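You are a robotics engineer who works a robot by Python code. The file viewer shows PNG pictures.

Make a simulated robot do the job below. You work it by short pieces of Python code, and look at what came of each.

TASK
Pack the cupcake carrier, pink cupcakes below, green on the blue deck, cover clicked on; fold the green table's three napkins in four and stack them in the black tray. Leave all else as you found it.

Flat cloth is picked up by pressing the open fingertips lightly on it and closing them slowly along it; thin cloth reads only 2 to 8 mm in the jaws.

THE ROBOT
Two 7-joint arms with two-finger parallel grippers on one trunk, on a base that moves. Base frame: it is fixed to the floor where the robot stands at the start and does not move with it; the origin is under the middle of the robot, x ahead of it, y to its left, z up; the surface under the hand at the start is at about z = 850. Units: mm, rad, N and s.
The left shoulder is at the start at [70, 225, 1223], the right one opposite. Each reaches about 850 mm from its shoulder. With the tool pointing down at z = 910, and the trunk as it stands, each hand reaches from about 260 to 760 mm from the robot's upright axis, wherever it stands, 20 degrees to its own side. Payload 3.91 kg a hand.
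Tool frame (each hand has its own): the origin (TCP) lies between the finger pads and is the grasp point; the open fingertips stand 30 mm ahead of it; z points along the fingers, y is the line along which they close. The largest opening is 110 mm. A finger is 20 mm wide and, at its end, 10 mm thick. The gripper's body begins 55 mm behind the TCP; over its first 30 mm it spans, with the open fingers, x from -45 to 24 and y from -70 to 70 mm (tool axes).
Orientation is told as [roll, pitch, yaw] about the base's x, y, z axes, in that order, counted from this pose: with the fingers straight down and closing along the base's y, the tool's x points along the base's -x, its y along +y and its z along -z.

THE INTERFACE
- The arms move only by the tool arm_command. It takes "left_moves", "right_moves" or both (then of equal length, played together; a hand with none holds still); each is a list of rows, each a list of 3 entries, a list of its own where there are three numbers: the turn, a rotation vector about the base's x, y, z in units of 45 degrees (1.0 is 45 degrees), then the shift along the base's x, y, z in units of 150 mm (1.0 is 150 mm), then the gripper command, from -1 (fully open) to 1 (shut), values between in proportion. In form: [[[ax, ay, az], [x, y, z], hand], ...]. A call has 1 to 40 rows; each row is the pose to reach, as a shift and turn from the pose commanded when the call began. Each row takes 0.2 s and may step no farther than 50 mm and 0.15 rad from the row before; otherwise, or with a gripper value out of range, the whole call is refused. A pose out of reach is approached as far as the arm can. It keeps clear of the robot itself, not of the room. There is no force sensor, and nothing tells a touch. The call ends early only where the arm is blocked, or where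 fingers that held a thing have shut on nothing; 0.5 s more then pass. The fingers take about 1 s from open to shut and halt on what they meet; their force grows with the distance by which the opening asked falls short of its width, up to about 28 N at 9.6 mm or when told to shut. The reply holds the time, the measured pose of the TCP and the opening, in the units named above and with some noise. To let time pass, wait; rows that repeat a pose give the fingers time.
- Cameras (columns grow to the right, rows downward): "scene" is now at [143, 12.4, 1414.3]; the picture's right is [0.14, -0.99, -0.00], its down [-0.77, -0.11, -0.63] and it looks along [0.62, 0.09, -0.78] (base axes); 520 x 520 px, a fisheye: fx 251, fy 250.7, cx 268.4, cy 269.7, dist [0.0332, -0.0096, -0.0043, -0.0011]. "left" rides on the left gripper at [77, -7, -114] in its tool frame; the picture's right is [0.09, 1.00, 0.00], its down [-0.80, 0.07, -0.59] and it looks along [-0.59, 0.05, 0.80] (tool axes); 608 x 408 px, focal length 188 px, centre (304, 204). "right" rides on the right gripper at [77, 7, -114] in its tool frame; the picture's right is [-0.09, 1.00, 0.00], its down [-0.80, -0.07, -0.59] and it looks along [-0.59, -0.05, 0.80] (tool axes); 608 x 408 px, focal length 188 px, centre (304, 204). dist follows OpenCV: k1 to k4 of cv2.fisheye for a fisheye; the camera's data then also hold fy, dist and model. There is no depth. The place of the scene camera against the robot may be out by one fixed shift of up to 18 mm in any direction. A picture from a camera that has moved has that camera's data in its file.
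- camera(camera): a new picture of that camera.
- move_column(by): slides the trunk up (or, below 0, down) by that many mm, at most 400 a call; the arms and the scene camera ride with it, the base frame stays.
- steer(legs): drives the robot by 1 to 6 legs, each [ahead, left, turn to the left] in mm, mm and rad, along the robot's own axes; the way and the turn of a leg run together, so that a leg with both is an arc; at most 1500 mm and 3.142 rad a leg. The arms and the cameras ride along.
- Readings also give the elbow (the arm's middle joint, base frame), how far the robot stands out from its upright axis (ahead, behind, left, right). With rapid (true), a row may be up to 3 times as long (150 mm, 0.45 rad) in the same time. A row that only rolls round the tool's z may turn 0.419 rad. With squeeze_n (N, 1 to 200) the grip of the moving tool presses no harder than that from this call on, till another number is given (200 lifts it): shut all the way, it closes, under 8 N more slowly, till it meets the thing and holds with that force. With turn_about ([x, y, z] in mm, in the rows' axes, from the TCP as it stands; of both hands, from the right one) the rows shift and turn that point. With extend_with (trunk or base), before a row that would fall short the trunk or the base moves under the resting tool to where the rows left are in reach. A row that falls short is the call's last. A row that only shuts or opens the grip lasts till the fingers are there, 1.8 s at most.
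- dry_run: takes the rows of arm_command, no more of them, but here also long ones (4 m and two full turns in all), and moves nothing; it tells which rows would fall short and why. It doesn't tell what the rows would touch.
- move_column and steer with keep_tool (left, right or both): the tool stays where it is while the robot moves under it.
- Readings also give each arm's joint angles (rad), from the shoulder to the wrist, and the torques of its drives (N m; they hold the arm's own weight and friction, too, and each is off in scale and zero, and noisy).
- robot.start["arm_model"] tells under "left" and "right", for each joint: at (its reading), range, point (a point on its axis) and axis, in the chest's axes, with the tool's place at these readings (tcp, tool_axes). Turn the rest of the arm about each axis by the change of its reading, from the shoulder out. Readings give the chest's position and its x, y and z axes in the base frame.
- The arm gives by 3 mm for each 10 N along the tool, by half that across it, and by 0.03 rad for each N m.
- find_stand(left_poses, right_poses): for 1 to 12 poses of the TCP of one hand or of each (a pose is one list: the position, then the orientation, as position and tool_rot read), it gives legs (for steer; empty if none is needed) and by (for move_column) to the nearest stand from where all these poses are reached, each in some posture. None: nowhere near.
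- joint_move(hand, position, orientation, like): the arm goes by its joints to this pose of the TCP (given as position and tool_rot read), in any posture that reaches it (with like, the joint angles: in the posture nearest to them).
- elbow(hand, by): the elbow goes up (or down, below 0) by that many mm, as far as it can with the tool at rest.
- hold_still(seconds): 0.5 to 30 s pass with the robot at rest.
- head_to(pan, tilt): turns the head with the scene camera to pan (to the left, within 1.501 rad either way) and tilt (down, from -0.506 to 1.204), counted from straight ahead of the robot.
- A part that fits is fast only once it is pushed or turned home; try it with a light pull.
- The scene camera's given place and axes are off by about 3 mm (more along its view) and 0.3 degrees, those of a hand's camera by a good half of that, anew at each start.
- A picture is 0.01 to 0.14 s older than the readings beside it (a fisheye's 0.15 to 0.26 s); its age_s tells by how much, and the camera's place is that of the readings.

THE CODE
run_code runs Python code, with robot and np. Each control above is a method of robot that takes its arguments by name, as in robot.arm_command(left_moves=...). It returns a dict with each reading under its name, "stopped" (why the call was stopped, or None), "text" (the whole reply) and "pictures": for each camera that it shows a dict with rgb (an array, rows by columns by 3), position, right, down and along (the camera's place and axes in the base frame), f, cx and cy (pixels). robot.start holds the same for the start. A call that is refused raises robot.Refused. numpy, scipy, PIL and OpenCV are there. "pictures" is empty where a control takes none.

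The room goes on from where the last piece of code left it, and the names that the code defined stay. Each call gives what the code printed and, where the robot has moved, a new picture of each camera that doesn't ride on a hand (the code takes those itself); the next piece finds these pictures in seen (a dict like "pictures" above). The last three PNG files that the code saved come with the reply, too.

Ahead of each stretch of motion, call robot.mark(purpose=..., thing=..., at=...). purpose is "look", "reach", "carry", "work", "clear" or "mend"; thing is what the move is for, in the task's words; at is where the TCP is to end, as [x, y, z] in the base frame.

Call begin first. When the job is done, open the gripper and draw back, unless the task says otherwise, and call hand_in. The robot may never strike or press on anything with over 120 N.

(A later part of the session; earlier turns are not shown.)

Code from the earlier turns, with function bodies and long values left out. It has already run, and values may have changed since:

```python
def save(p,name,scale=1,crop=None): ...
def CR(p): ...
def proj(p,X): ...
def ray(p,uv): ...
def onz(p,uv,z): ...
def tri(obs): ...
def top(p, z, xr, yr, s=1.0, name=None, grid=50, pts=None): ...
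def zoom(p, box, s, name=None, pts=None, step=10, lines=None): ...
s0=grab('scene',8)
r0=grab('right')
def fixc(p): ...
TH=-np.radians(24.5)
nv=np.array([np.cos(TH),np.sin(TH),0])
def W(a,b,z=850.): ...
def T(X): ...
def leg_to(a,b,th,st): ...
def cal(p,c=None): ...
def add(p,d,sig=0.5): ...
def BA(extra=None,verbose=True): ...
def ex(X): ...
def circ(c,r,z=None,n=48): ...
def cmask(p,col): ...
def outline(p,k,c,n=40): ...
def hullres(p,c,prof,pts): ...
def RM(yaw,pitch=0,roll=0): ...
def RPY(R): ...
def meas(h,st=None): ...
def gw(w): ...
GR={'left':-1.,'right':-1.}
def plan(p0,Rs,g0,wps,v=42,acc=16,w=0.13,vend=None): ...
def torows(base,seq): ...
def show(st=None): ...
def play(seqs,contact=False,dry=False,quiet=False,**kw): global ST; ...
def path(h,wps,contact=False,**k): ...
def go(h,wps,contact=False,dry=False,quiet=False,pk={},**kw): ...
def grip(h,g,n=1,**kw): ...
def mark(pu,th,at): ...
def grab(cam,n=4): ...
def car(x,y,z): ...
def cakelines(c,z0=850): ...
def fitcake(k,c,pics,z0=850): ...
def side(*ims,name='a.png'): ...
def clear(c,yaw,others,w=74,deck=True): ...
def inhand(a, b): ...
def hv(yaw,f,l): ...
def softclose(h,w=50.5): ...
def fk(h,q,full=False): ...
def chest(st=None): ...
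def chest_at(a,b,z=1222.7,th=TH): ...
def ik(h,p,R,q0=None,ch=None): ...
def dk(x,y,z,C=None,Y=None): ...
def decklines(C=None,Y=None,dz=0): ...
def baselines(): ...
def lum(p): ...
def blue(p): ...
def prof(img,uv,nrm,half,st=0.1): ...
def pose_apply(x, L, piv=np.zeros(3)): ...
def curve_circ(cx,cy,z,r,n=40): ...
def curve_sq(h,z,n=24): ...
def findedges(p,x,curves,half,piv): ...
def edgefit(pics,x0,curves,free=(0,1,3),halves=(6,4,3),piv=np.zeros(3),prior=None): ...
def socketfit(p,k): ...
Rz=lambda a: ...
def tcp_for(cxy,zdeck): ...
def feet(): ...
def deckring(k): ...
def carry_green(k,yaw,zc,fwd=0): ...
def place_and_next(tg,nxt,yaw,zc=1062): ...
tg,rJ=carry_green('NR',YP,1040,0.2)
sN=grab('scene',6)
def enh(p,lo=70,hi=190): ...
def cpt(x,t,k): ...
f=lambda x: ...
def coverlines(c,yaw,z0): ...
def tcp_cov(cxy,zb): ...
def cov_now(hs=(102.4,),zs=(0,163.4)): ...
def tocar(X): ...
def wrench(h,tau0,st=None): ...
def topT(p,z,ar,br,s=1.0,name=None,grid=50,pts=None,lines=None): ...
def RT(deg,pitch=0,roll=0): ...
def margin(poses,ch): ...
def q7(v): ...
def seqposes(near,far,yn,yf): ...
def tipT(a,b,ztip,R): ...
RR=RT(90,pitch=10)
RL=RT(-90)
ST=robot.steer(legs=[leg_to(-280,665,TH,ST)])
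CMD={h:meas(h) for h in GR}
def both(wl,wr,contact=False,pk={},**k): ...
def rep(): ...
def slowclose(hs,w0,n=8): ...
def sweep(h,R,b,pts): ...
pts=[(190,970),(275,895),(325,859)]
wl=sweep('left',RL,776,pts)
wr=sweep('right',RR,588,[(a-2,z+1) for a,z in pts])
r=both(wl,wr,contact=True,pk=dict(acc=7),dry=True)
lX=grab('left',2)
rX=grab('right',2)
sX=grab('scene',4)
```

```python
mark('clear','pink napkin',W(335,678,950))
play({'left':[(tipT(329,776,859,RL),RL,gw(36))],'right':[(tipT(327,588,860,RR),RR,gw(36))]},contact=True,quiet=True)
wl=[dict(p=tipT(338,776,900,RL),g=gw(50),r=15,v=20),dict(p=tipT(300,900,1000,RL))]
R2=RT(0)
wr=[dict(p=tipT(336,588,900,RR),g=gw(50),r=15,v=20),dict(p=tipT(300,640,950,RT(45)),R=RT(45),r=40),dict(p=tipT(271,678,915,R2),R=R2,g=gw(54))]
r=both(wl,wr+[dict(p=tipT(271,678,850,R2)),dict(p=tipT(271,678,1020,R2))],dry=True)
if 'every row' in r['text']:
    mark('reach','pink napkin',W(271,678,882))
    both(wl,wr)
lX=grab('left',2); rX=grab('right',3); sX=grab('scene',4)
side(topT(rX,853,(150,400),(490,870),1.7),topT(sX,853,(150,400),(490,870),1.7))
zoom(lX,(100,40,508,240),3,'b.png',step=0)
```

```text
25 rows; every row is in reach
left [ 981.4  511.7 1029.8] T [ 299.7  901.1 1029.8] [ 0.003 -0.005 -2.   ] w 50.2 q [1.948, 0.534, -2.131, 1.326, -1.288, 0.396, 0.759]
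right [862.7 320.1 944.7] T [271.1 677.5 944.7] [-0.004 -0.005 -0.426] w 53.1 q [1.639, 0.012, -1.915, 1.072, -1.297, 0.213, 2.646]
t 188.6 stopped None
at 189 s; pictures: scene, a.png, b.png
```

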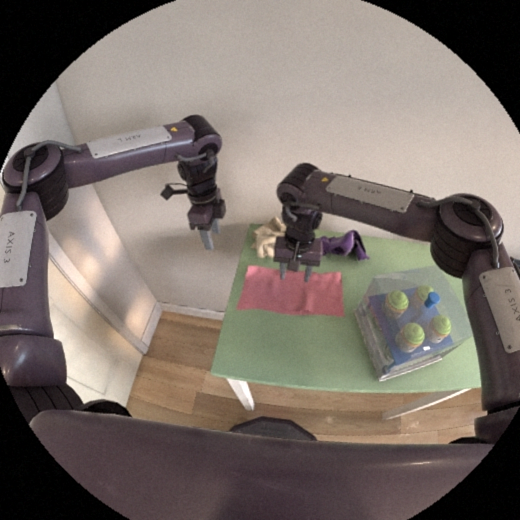

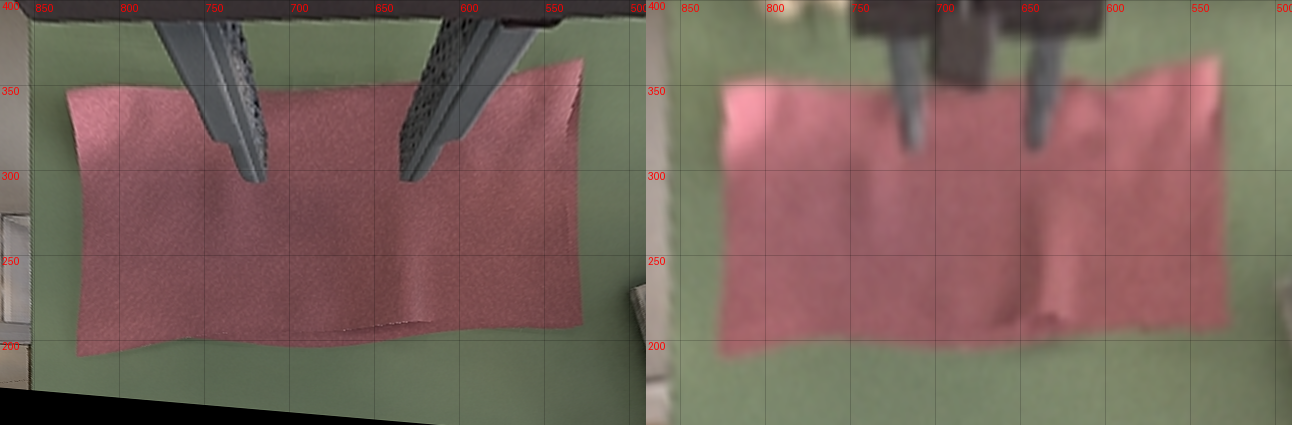

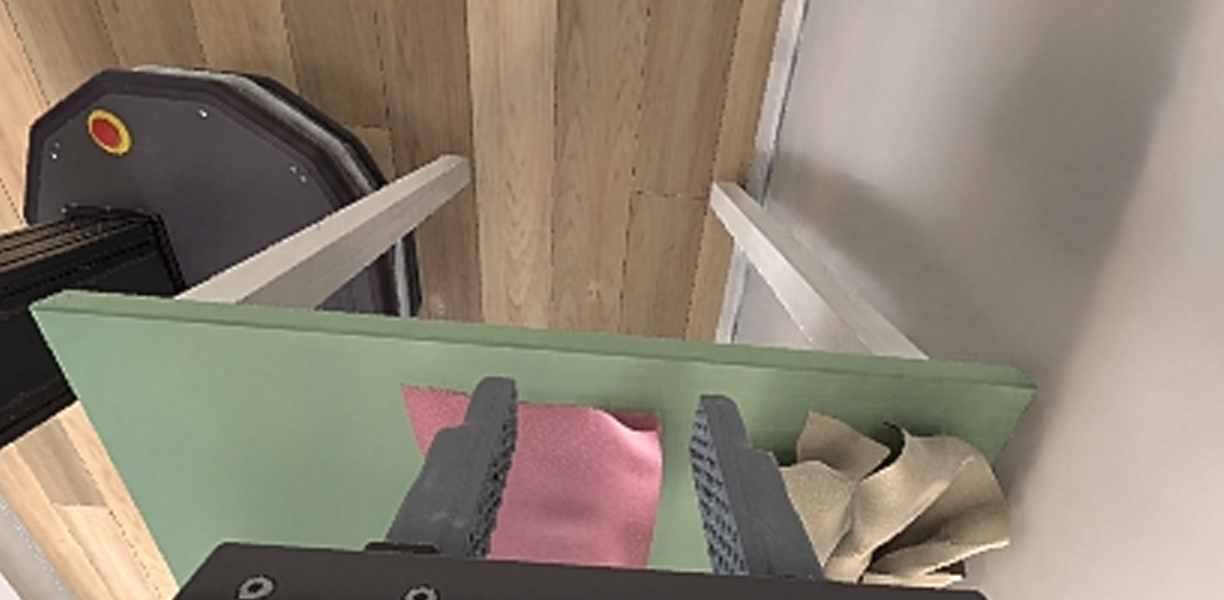

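```python
R2=RT(2)
go('right',[dict(p=tipT(271,676,864,R2),R=R2,v=22,r=3),dict(p=tipT(271,676,850,R2),v=6)],quiet=True)
TAU={h:np.array(ST[h+'_joint torques']) for h in GR}; rep()
mark('work','pink napkin',W(271,676,882))
slowclose(['right'],54,6); rep()
lX=grab('left',2); rX=grab('right',3); sX=grab('scene',4)
side(topT(rX,853,(150,400),(490,870),1.7),topT(sX,853,(150,400),(490,870),1.7))
zoom(rX,(150,40,458,240),4,'b.png',step=0)
```

```text
left tip [ 299.5  900.9 1000.1] cmd [ 300.1  899.9 1000. ] w 50.2 F [0. 0. 0.] [ 0.003 -0.005 -2.   ]
right tip [271.  676.3 851.7] cmd [271. 676. 850.] w 53.1 F [0. 0. 0.] [ 0.002  0.    -0.398]
left tip [ 299.5  900.9 1000. ] cmd [ 300.1  899.9 1000. ] w 50.2 F [-0.3  0.1  0.7] [ 0.003 -0.005 -2.   ]
right tip [271.3 676.1 851.7] cmd [271. 676. 850.] w 2.6 F [-0.8 -0.2  1.2] [ 0.     0.    -0.394]
at 194 s; pictures: scene, a.png, b.png
```

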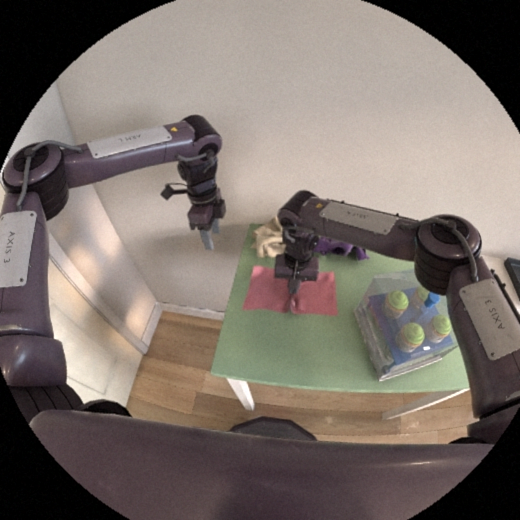

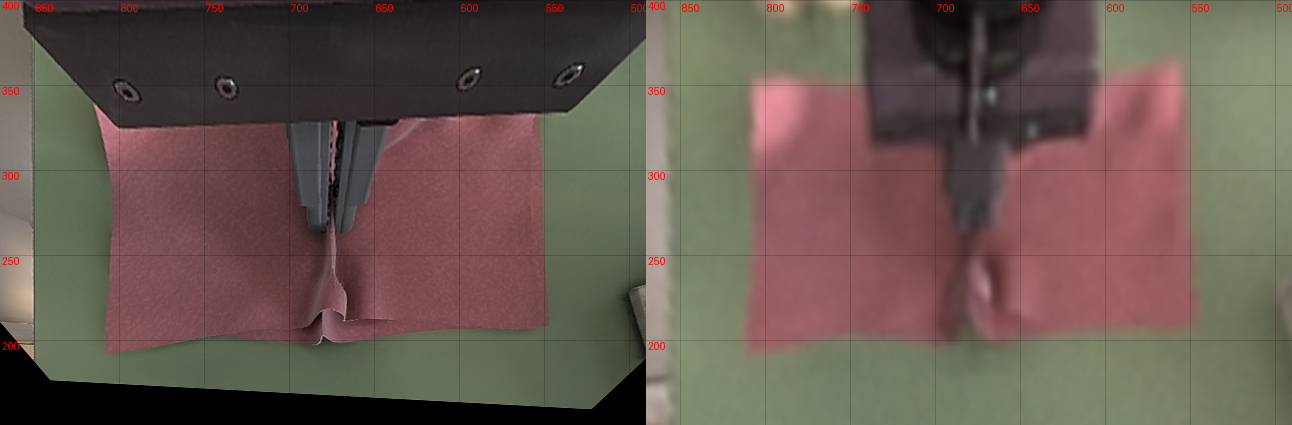

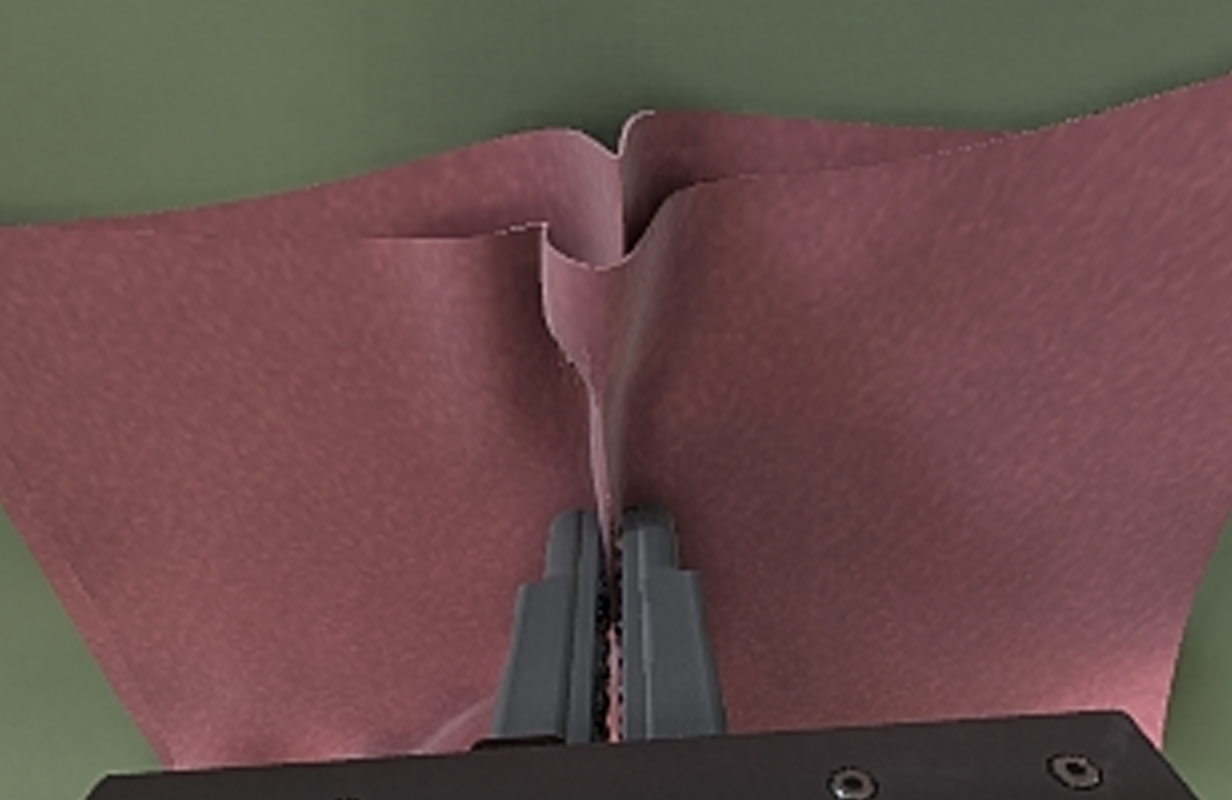

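```python
go('right',[dict(p=tipT(268,676,1015,R2),R=R2,v=18)],contact=True,pk=dict(acc=7),quiet=True); rep()
lX=grab('left',3); rX=grab('right',3); sX=grab('scene',4)
side(zoom(lX,(200,140,400,260),3.3,step=0),zoom(rX,(220,40,400,240),3.3,step=0))
zoom(sX,(240,220,350,330),7,'b.png')
```

```text
left tip [299.9 900.9 999.9] cmd [ 300.1  899.9 1000. ] w 50.2 F [-0.3  0.9  0.9] [ 0.003 -0.005 -2.   ]
right tip [ 267.9  676.7 1015.1] cmd [ 268.  676. 1015.] w 2.6 F [ 0.8 -3.   5.7] [ 0.     0.    -0.394]
at 198 s; pictures: scene, a.png, b.png
```

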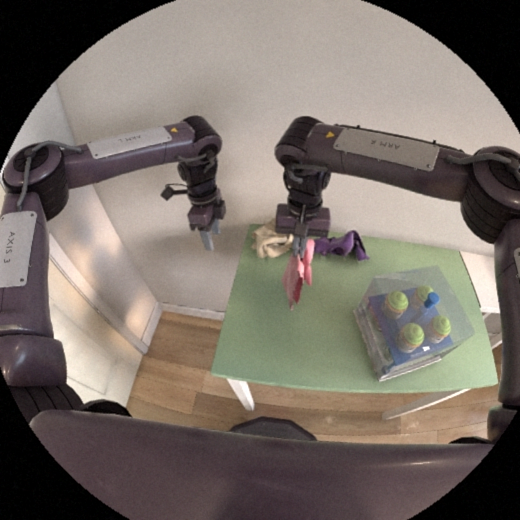

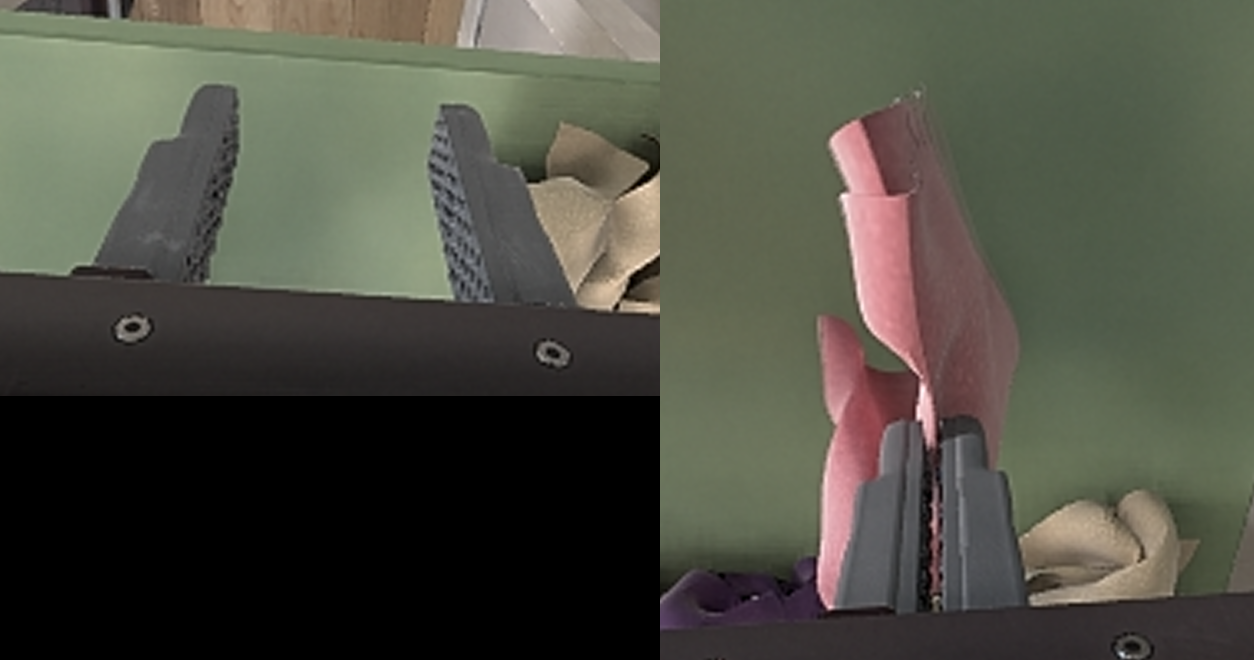

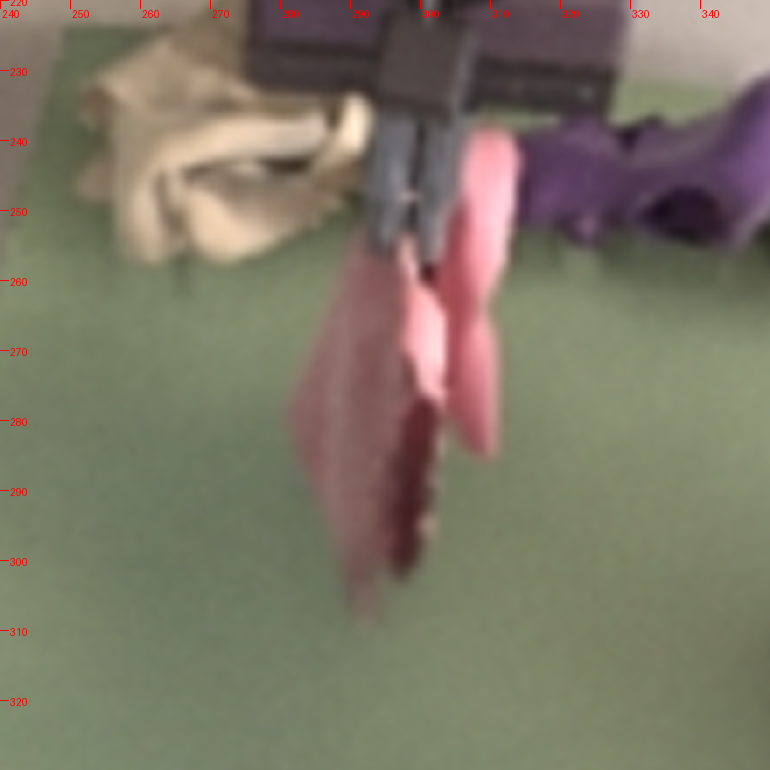

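```python
def triT(*obs):
    X,e=tri([(cal(p),uv) for p,uv in obs]); return T(X).round(0),e
for nm,a,b in [('lobe tip',(309.5,285),(269.5,135.5)),('near corner',(292,309),(299,67)),('near top',(299.5,277),(286,98)),('near corner2',(297.5,302.5),(294,69)),('left bulge',(281,279),(328,142)),('lobe waist',(308.5,265),(275,170))]:
    print(nm,triT((sX,a),(rX,b)))
zoom(enh(rX,30,230),(250,55,345,230),6,'a.png')
```

```text
lobe tip (array([265., 633., 904.]), [0.4, 0.9])
near corner (array([194., 675., 886.]), [0.2, 0.4])
near top (array([ 211.,  667., 1004.]), [0.0, 0.2])
near corner2 (array([195., 667., 919.]), [1.5, 3.7])
left bulge (array([283., 712., 892.]), [0.5, 1.1])
lobe waist (array([289., 643., 960.]), [0.4, 1.0])
at 198 s; pictures: a.png
```

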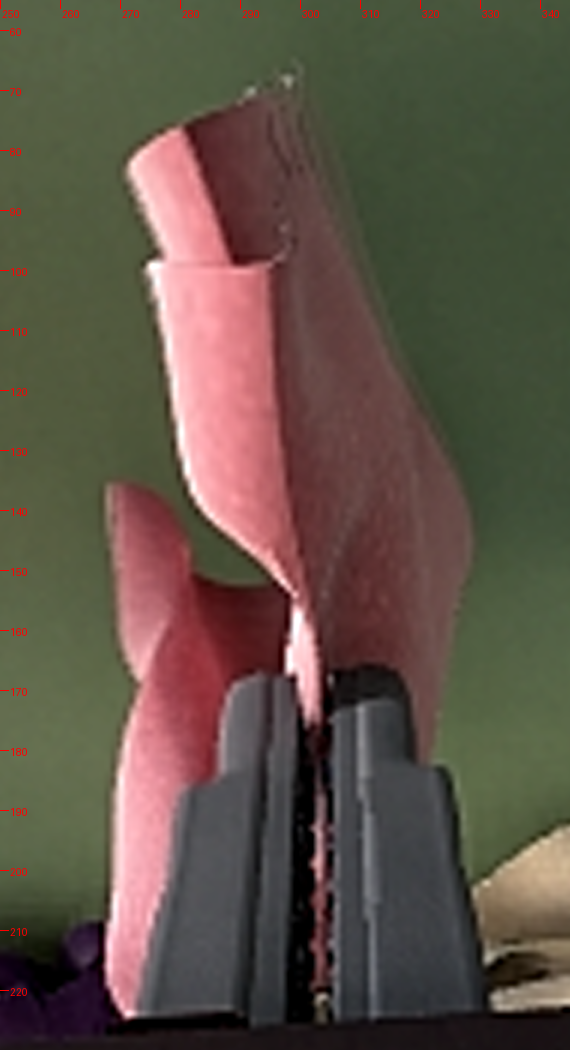

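```python
cs=[[(-160+268*np.cos(t),-215+268*np.sin(t)) for t in np.linspace(0,6.3,40)],[(-160+450*np.cos(t),-215+450*np.sin(t)) for t in np.linspace(0,6.3,40)]]
side(topT(s0,0,(-700,700),(-1100,300),0.45,grid=100,lines=cs),topT(sN,0,(-700,700),(-1100,300),0.45,grid=100,lines=cs))
side(topT(rJ,0,(-700,700),(-1100,300),0.45,grid=100,lines=cs),topT(r0,0,(-700,700),(-1100,300),0.45,grid=100,lines=cs),name='b.png')
```

```text
at 198 s; pictures: a.png, b.png
```

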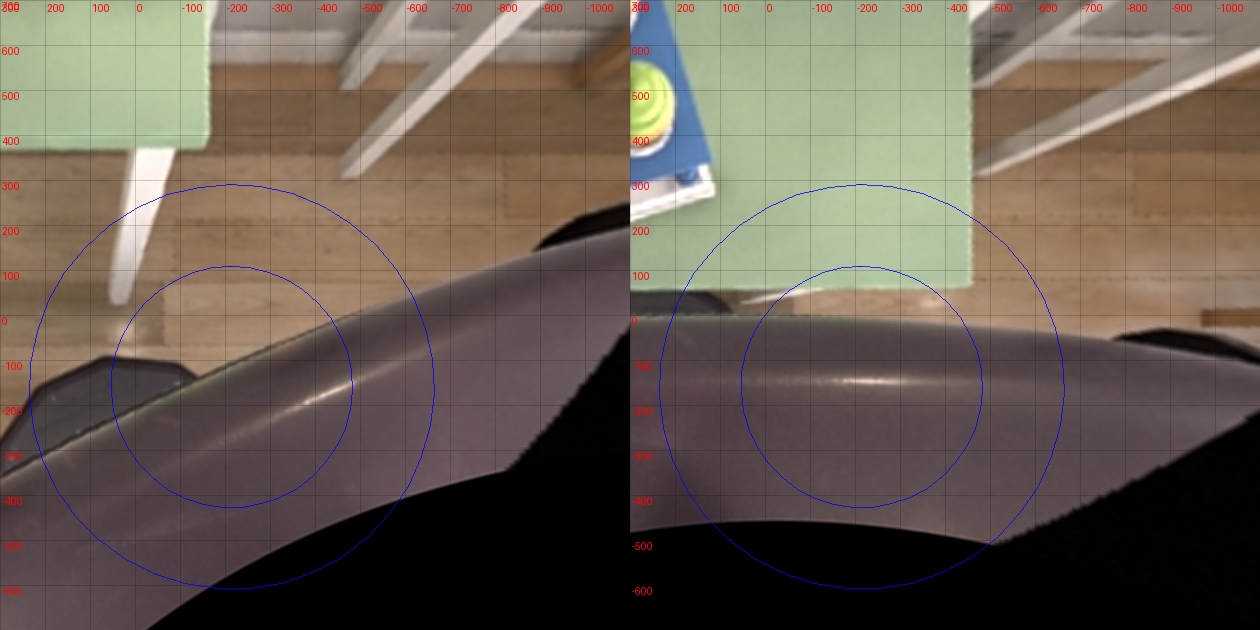

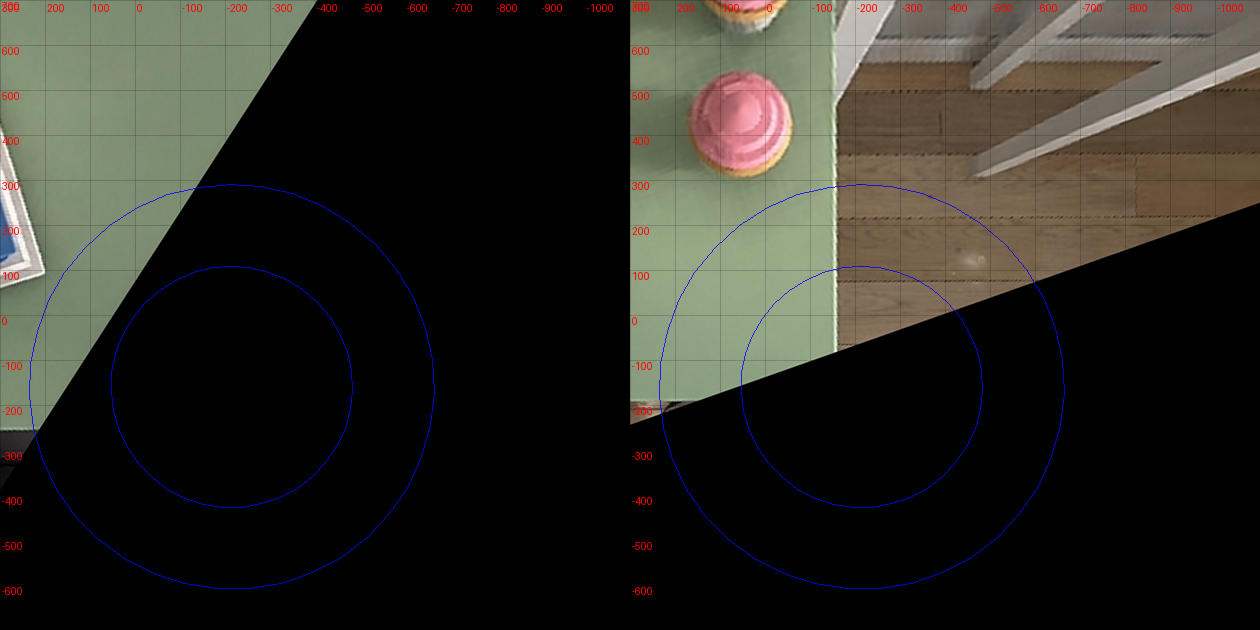

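```python
R3=RT(90)
wr=[dict(p=tipT(240,580,1185,R3),R=R3)]
wl=[dict(p=tipT(170,900,1090,RL),g=gw(54))]
r=both(wl,wr,dry=True,pk=dict(v=30,w=0.12,acc=8))
if 'every row' in r['text']:
    mark('carry','pink napkin',W(422,-383,900))
    both(wl,wr,pk=dict(v=30,w=0.12,acc=8))
    sY=grab('scene',4); rY=grab('right',2)
    mark('look','way to the black tray',W(240,580,1215))
    ST=robot.head_to(pan=-1.15,tilt=0.8)
    sZ=grab('scene',3)
    side(zoom(sY,(260,120,420,300),3.6),zoom(rY,(220,40,400,240),3.3,step=0))
    topT(sZ,0,(-700,700),(-1100,700),0.5,'b.png',grid=100,lines=cs)
```

```text
19 rows; every row is in reach
left [ 862.6  564.5 1119.9] T [ 169.7  899.9 1119.9] [ 0.004  0.002 -2.   ] w 53.1 q [2.405, 0.771, -2.244, 1.95, -1.326, 0.501, 1.04]
right [ 793.9  243.9 1215.3] T [ 240.1  579.7 1215.3] [0.01  0.004 1.136] w 2.6 q [2.499, 0.164, -2.321, 1.466, -1.169, 0.962, 1.143]
t 202.8 stopped None
at 205 s; pictures: scene, a.png, b.png
```

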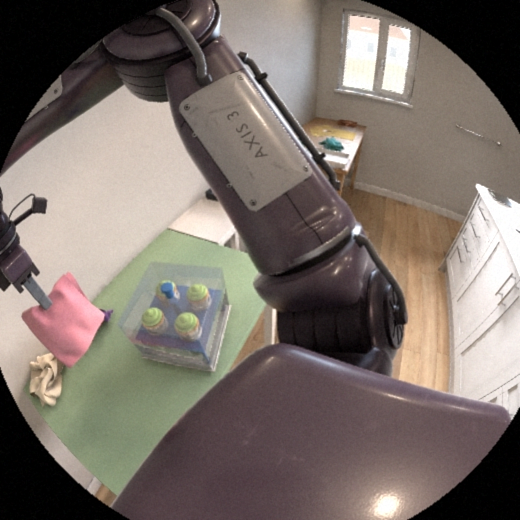

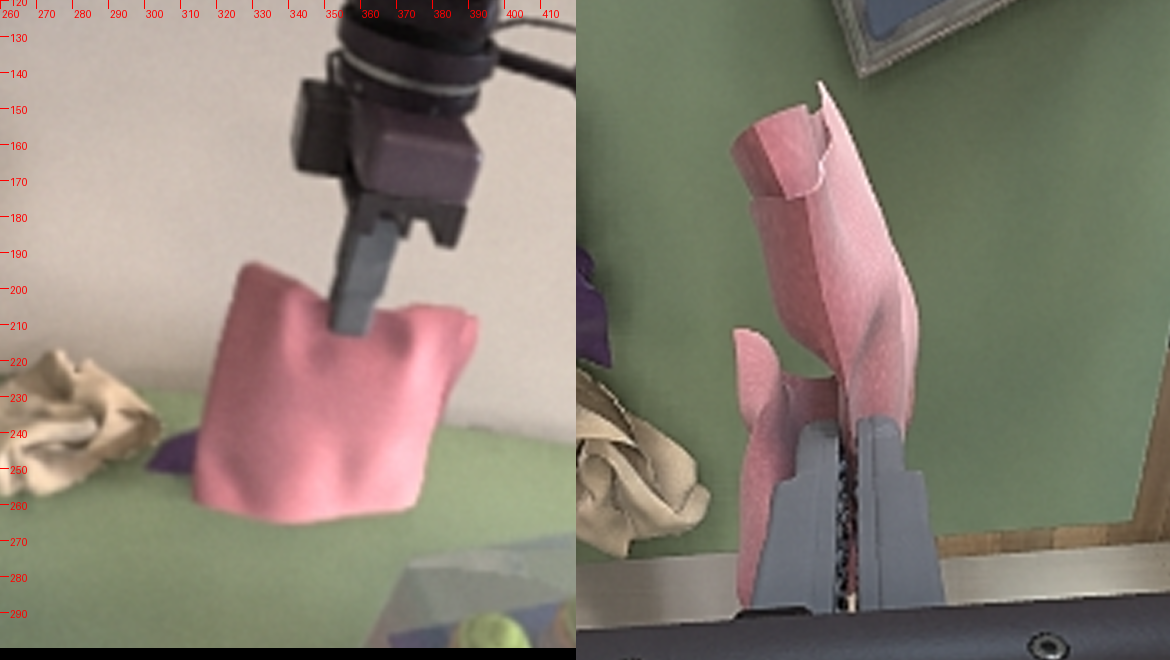

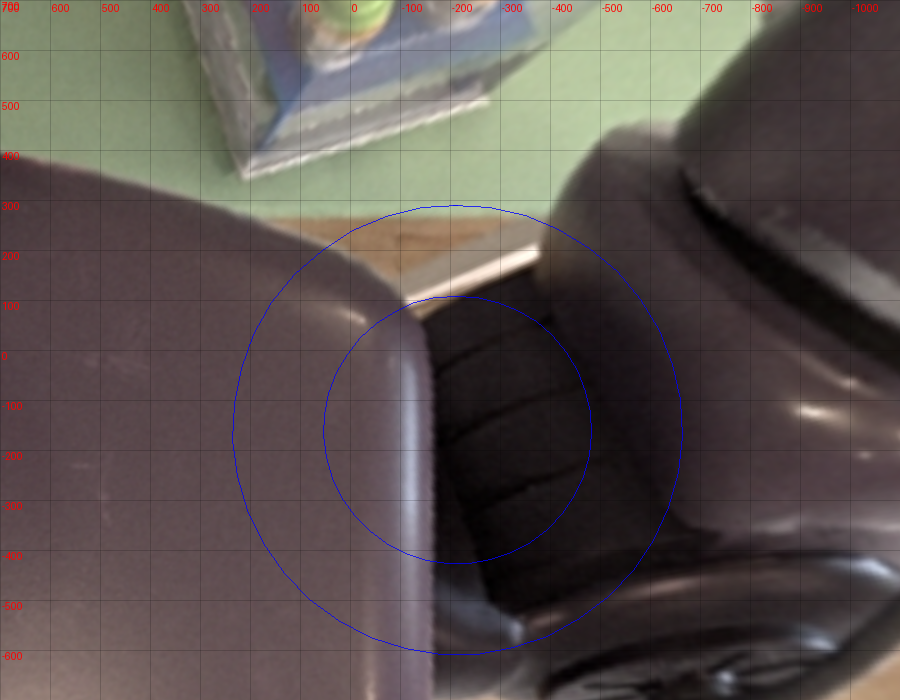

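```python
cb=[T(onz(cal(sZ),uv,0)).round(0) for uv in [(444,270),(450,320),(450,390),(341,200)]]; print(cb)
def route(pts,th=TH):
    x,y,h=ST['robot x, y, heading']; st={'robot x, y, heading':[x,y,h]}; legs=[]
    for a,b in pts:
        legs.append(leg_to(a,b,th,st)); st={'robot x, y, heading':[*W(a,b)[:2],th]}
    return legs
def drive(pts,th=TH):
    global ST,CMD
    ST=robot.steer(legs=route(pts,th)); CMD={h:meas(h) for h in GR}
    print('stopped',ST['stopped'],T(ST['robot x, y, heading'][:2]).round(0),round(np.degrees(ST['robot x, y, heading'][2]-TH),1)); show()
if max(c[0] for c in cb[:3])<-680:
    mark('carry','pink napkin',W(422,-383,900))
    ST=robot.head_to(pan=0.0,tilt=0.9)
    drive([(-288,-60),(-165,-230)])
    sT=grab('scene',6); rT2=grab('right',3)
    side(topT(sT,853,(250,600),(-560,-200),1.7),topT(rT2,853,(250,600),(-560,-200),1.7))
    save(rT2,'b.png',2)
```

```text
[array([-1150., -1399.,     0.]), array([-1166.,  -794.,     0.]), array([-1168.,  -186.,    -0.]), array([   75., -2128.,     0.])]
stopped None [-170. -235.    0.] -0.4
left [ 589.6 -316.5 1120.4] T [ 286.6  -15.  1120.4] [ 0.     0.005 -2.011] w 53.1 q [2.409, 0.78, -2.243, 1.957, -1.328, 0.503, 1.04]
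right [ 517.1 -637.3 1214. ] T [ 353.7 -337.  1214. ] [ 0.005 -0.003  1.133] w 2.6 q [2.505, 0.176, -2.313, 1.484, -1.168, 0.951, 1.148]
t 212.2 stopped None
at 213 s; pictures: scene, a.png, b.png
```

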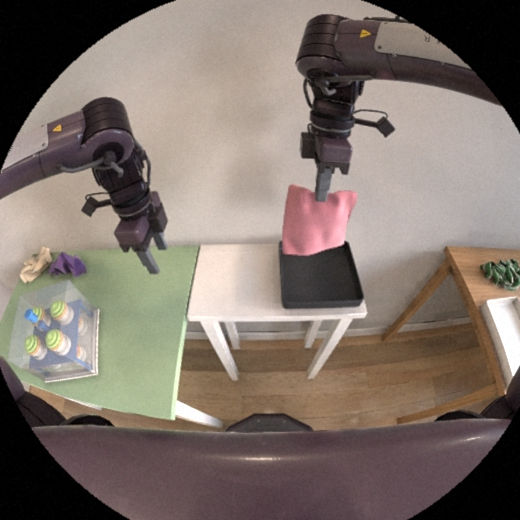

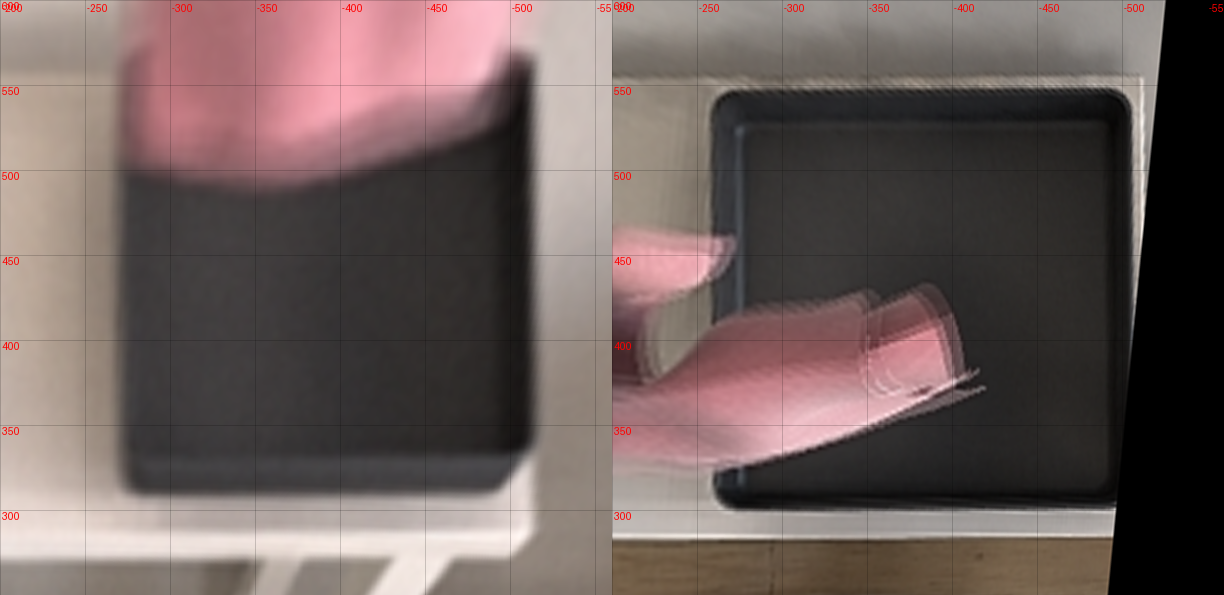

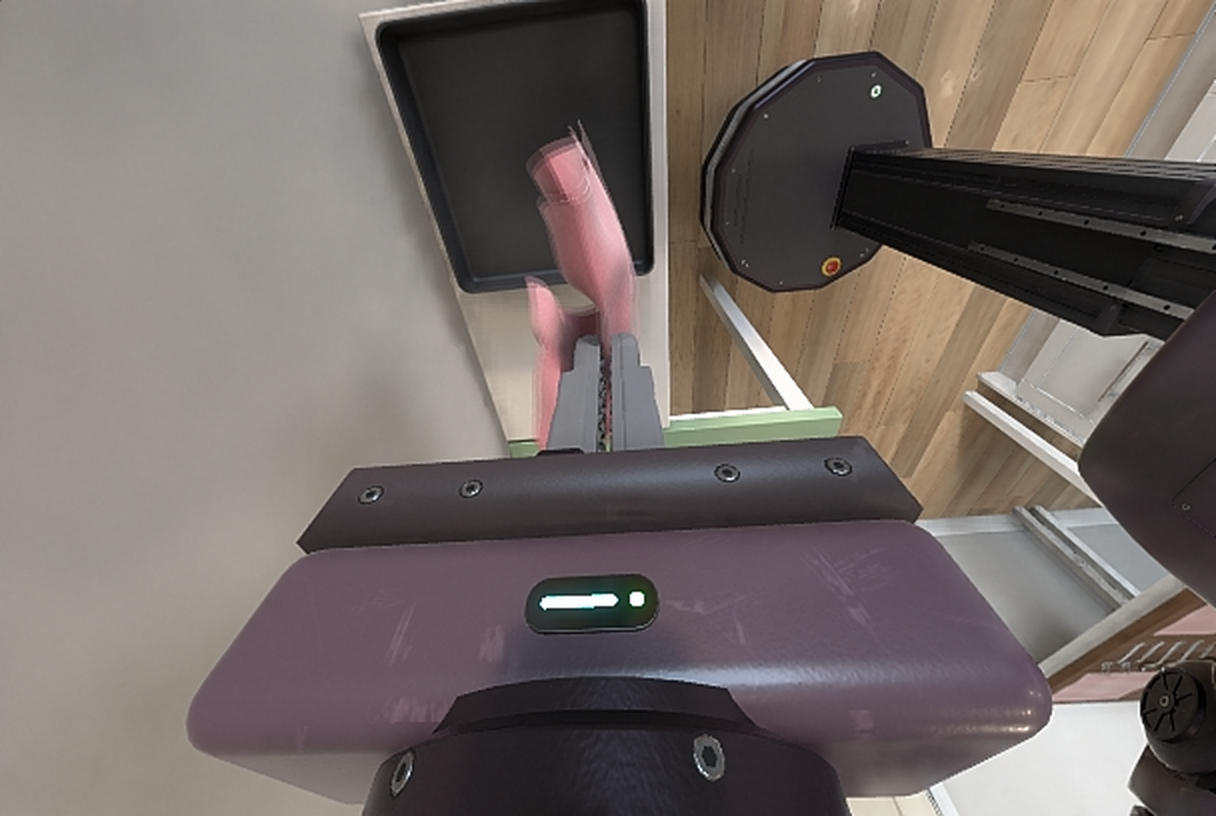

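```python
pts=[(490,1030),(488,985),(455,950),(395,892),(360,863)]
wr=[dict(p=tipT(a,-383,z,R3),R=R3,r=20,v=(32 if i==0 else 14)) for i,(a,z) in enumerate(pts)]
r=go('right',wr,pk=dict(acc=7),dry=True)
if 'every row' in r['text']: go('right',wr,pk=dict(acc=7))
sT=grab('scene',4); rT2=grab('right',3)
side(topT(sT,858,(280,560),(-520,-240),2.2),topT(rT2,858,(280,560),(-520,-240),2.2))
```

```text
27 rows; every row is in reach
left [ 589.7 -311.2 1120.1] T [ 284.5  -10.1 1120.1] [ 0.002  0.    -2.011] w 53.1 q [2.405, 0.773, -2.243, 1.95, -1.326, 0.504, 1.04]
right [ 503.6 -676.6  895. ] T [ 357.7 -378.3  895. ] [-0.002  0.002  1.14 ] w 2.6 q [1.703, 0.401, -2.15, 1.45, -1.056, 0.176, 1.054]
t 221.8 stopped None
at 222 s; pictures: scene, a.png
```

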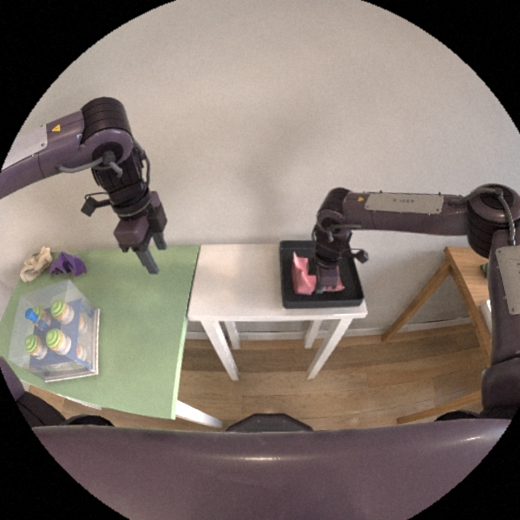

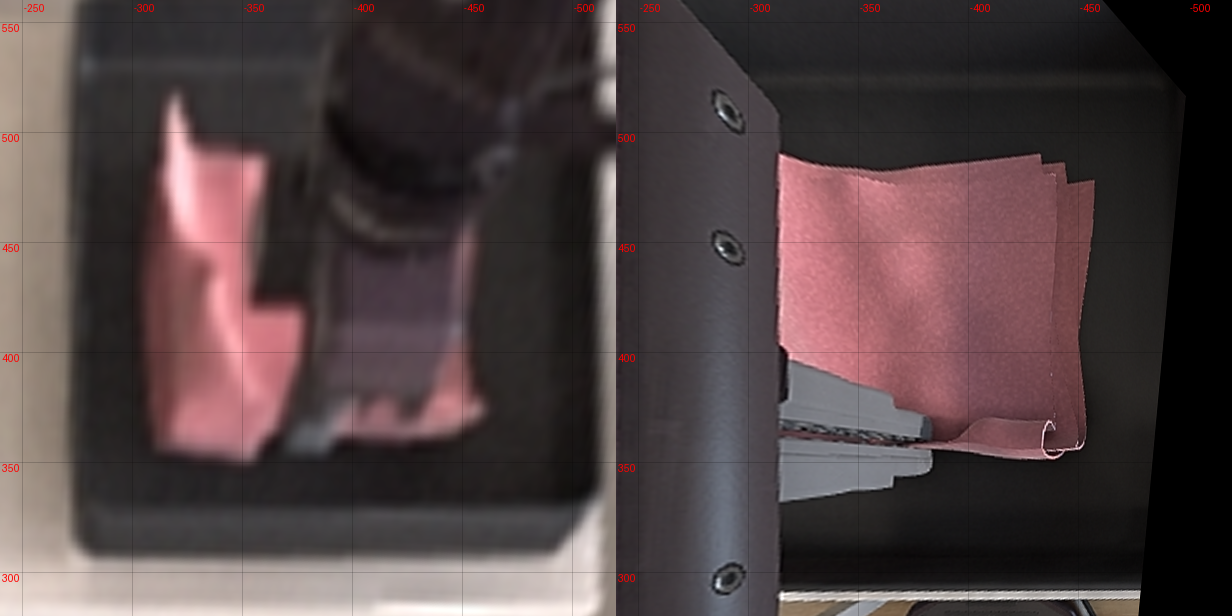

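```python
p,_=meas('right'); pt=T(p)
mark('clear','pink napkin',W(350,-383,1010))
play({'right':[(p-nv*3,R3,gw(34))]},quiet=True)
go('right',[dict(p=tipT(349,-379,905,R3),g=gw(44),v=14,r=15),dict(p=tipT(345,-330,1010,R3))],quiet=True)
sT=grab('scene',4); rT2=grab('right',3); lT2=grab('left',3)
side(topT(sT,858,(280,560),(-520,-240),2.2),topT(rT2,858,(280,560),(-520,-240),2.2))
zoom(rT2,(140,0,400,230),4,'b.png',step=0)
```

```text
at 226 s; pictures: scene, a.png, b.png
```

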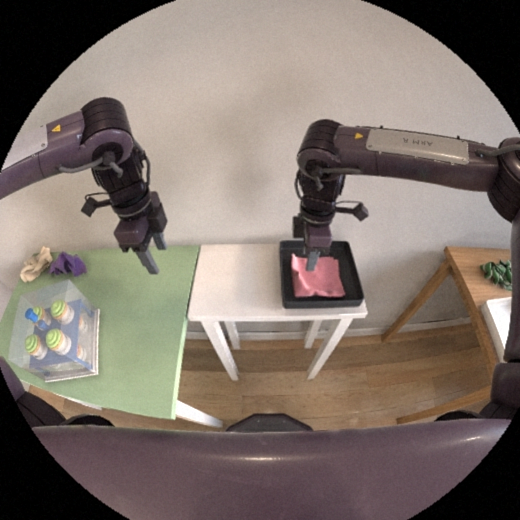

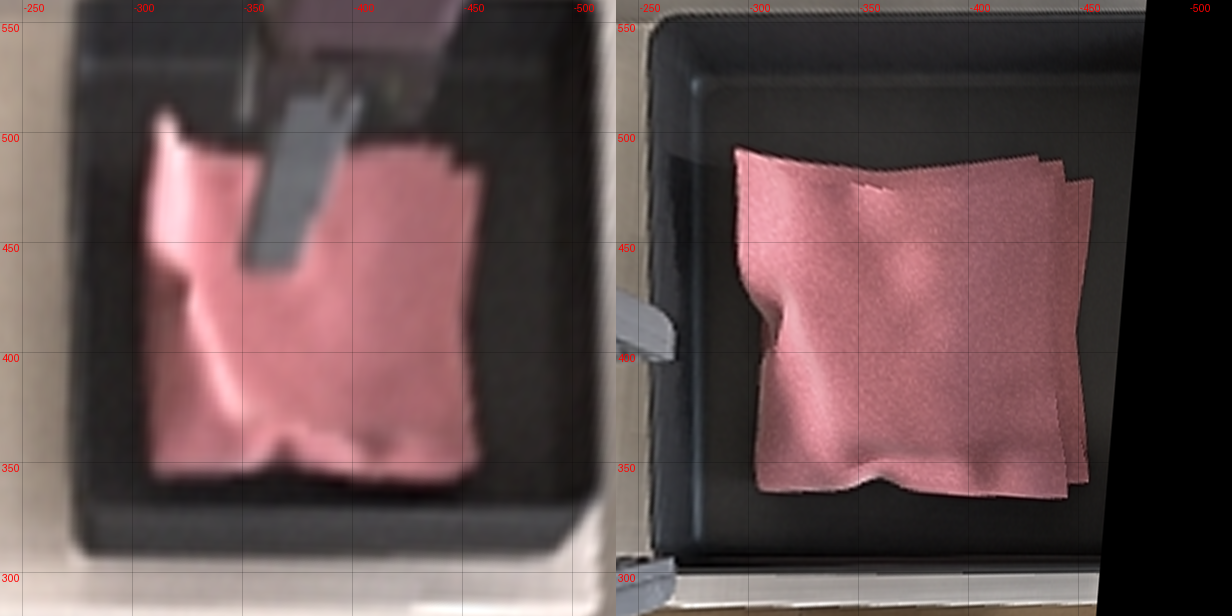

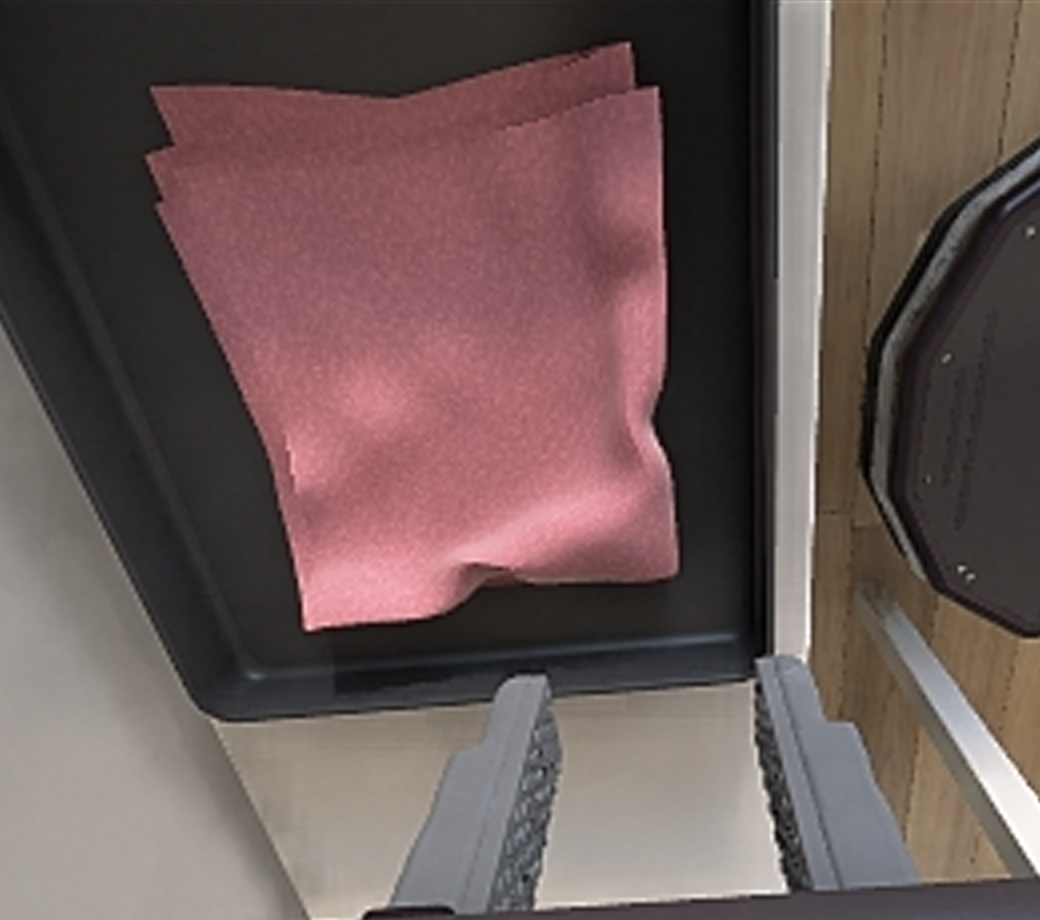

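```python
mark('reach','purple napkin',W(445,545,900))
go('right',[dict(p=tipT(330,-370,1090,R3),R=R3)],quiet=True)
drive([(-288,-60),(-288,330),(-190,550)])
ST=robot.hold_still(seconds=0.6); CMD={h:meas(h) for h in GR}
sA=grab('scene',6); rA2=grab('right',3); lA2=grab('left',3)
side(topT(sA,860,(370,600),(390,870),1.4),topT(rA2,860,(370,600),(390,870),1.4))
topT(lA2,860,(370,600),(390,870),2.4,'b.png')
```

```text
stopped None [-188.  545.    0.] -0.6
left [ 898.1  404.2 1119.2] T [ 268.5  768.8 1119.2] [ 0.    -0.002 -2.014] w 53.1 q [2.405, 0.773, -2.243, 1.948, -1.326, 0.504, 1.038]
right [ 789.1   57.7 1119.7] T [ 313.   408.2 1119.7] [-0.002 -0.002  1.136] w 42.2 q [2.253, 0.45, -2.131, 1.695, -1.264, 0.567, 1.155]
t 233.0 stopped None
at 234 s; pictures: scene, a.png, b.png
```

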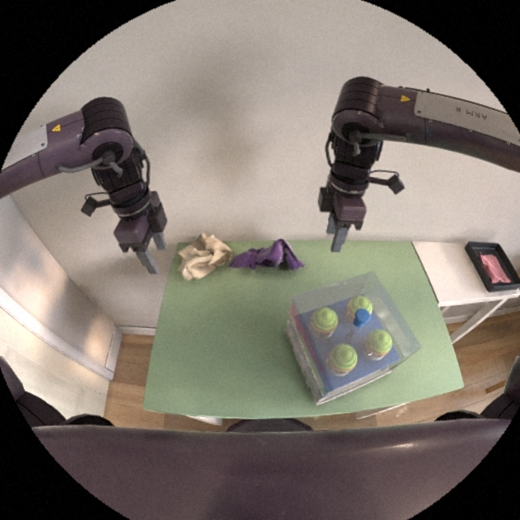

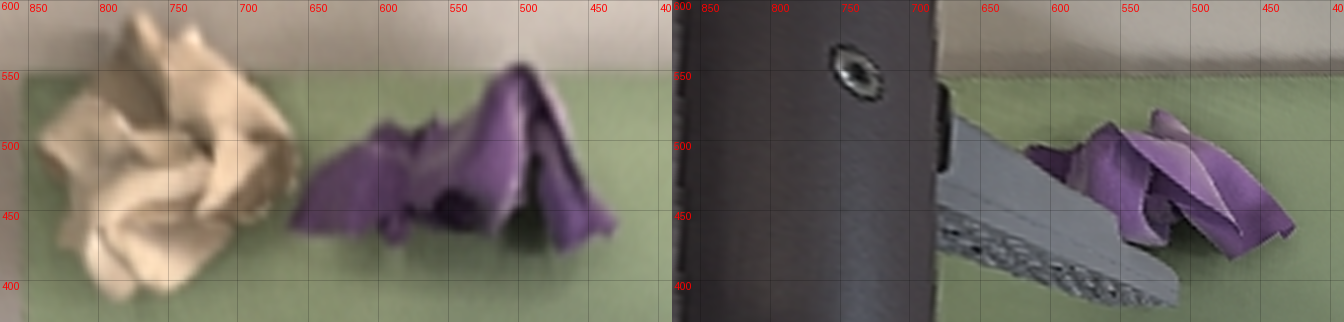

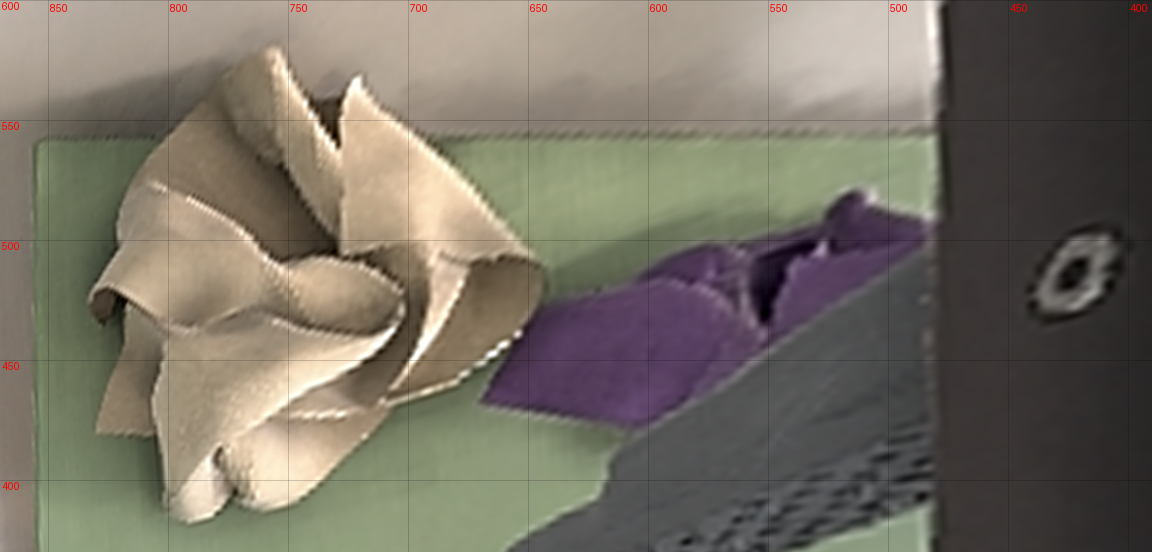

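```python
RLp=RT(-90); RRp=RT(75)
wl=[dict(p=tipT(440,625,955,RLp),R=RLp,g=gw(80))]
wr=[dict(p=tipT(420,430,1060,RRp),r=40),dict(p=tipT(445,465,950,RRp),R=RRp,g=gw(80))]
r=both(wl,wr,dry=True)
if 'every row' in r['text']: both(wl,wr)
rB2=grab('right',4); lB2=grab('left',4); sB=grab('scene',4)
zoom(enh(lB2,0,170),(230,110,380,230),8,'a.png')
zoom(enh(rB2,0,170),(220,100,380,230),8,'b.png')
```

```text
10 rows; every row is in reach
left [994.  202.1 984.5] T [439.6 624.6 984.5] [ 0.002  0.004 -1.997] w 78.2 q [1.815, 0.042, -2.265, 0.932, -1.134, 0.586, 0.951]
right [932.4  54.2 979.7] T [444.8 464.5 979.7] [0.002 0.    0.885] w 78.5 q [1.77, -0.038, -2.274, 0.803, -1.157, 0.625, 1.15]
t 236.8 stopped None
at 237 s; pictures: scene, a.png, b.png
```

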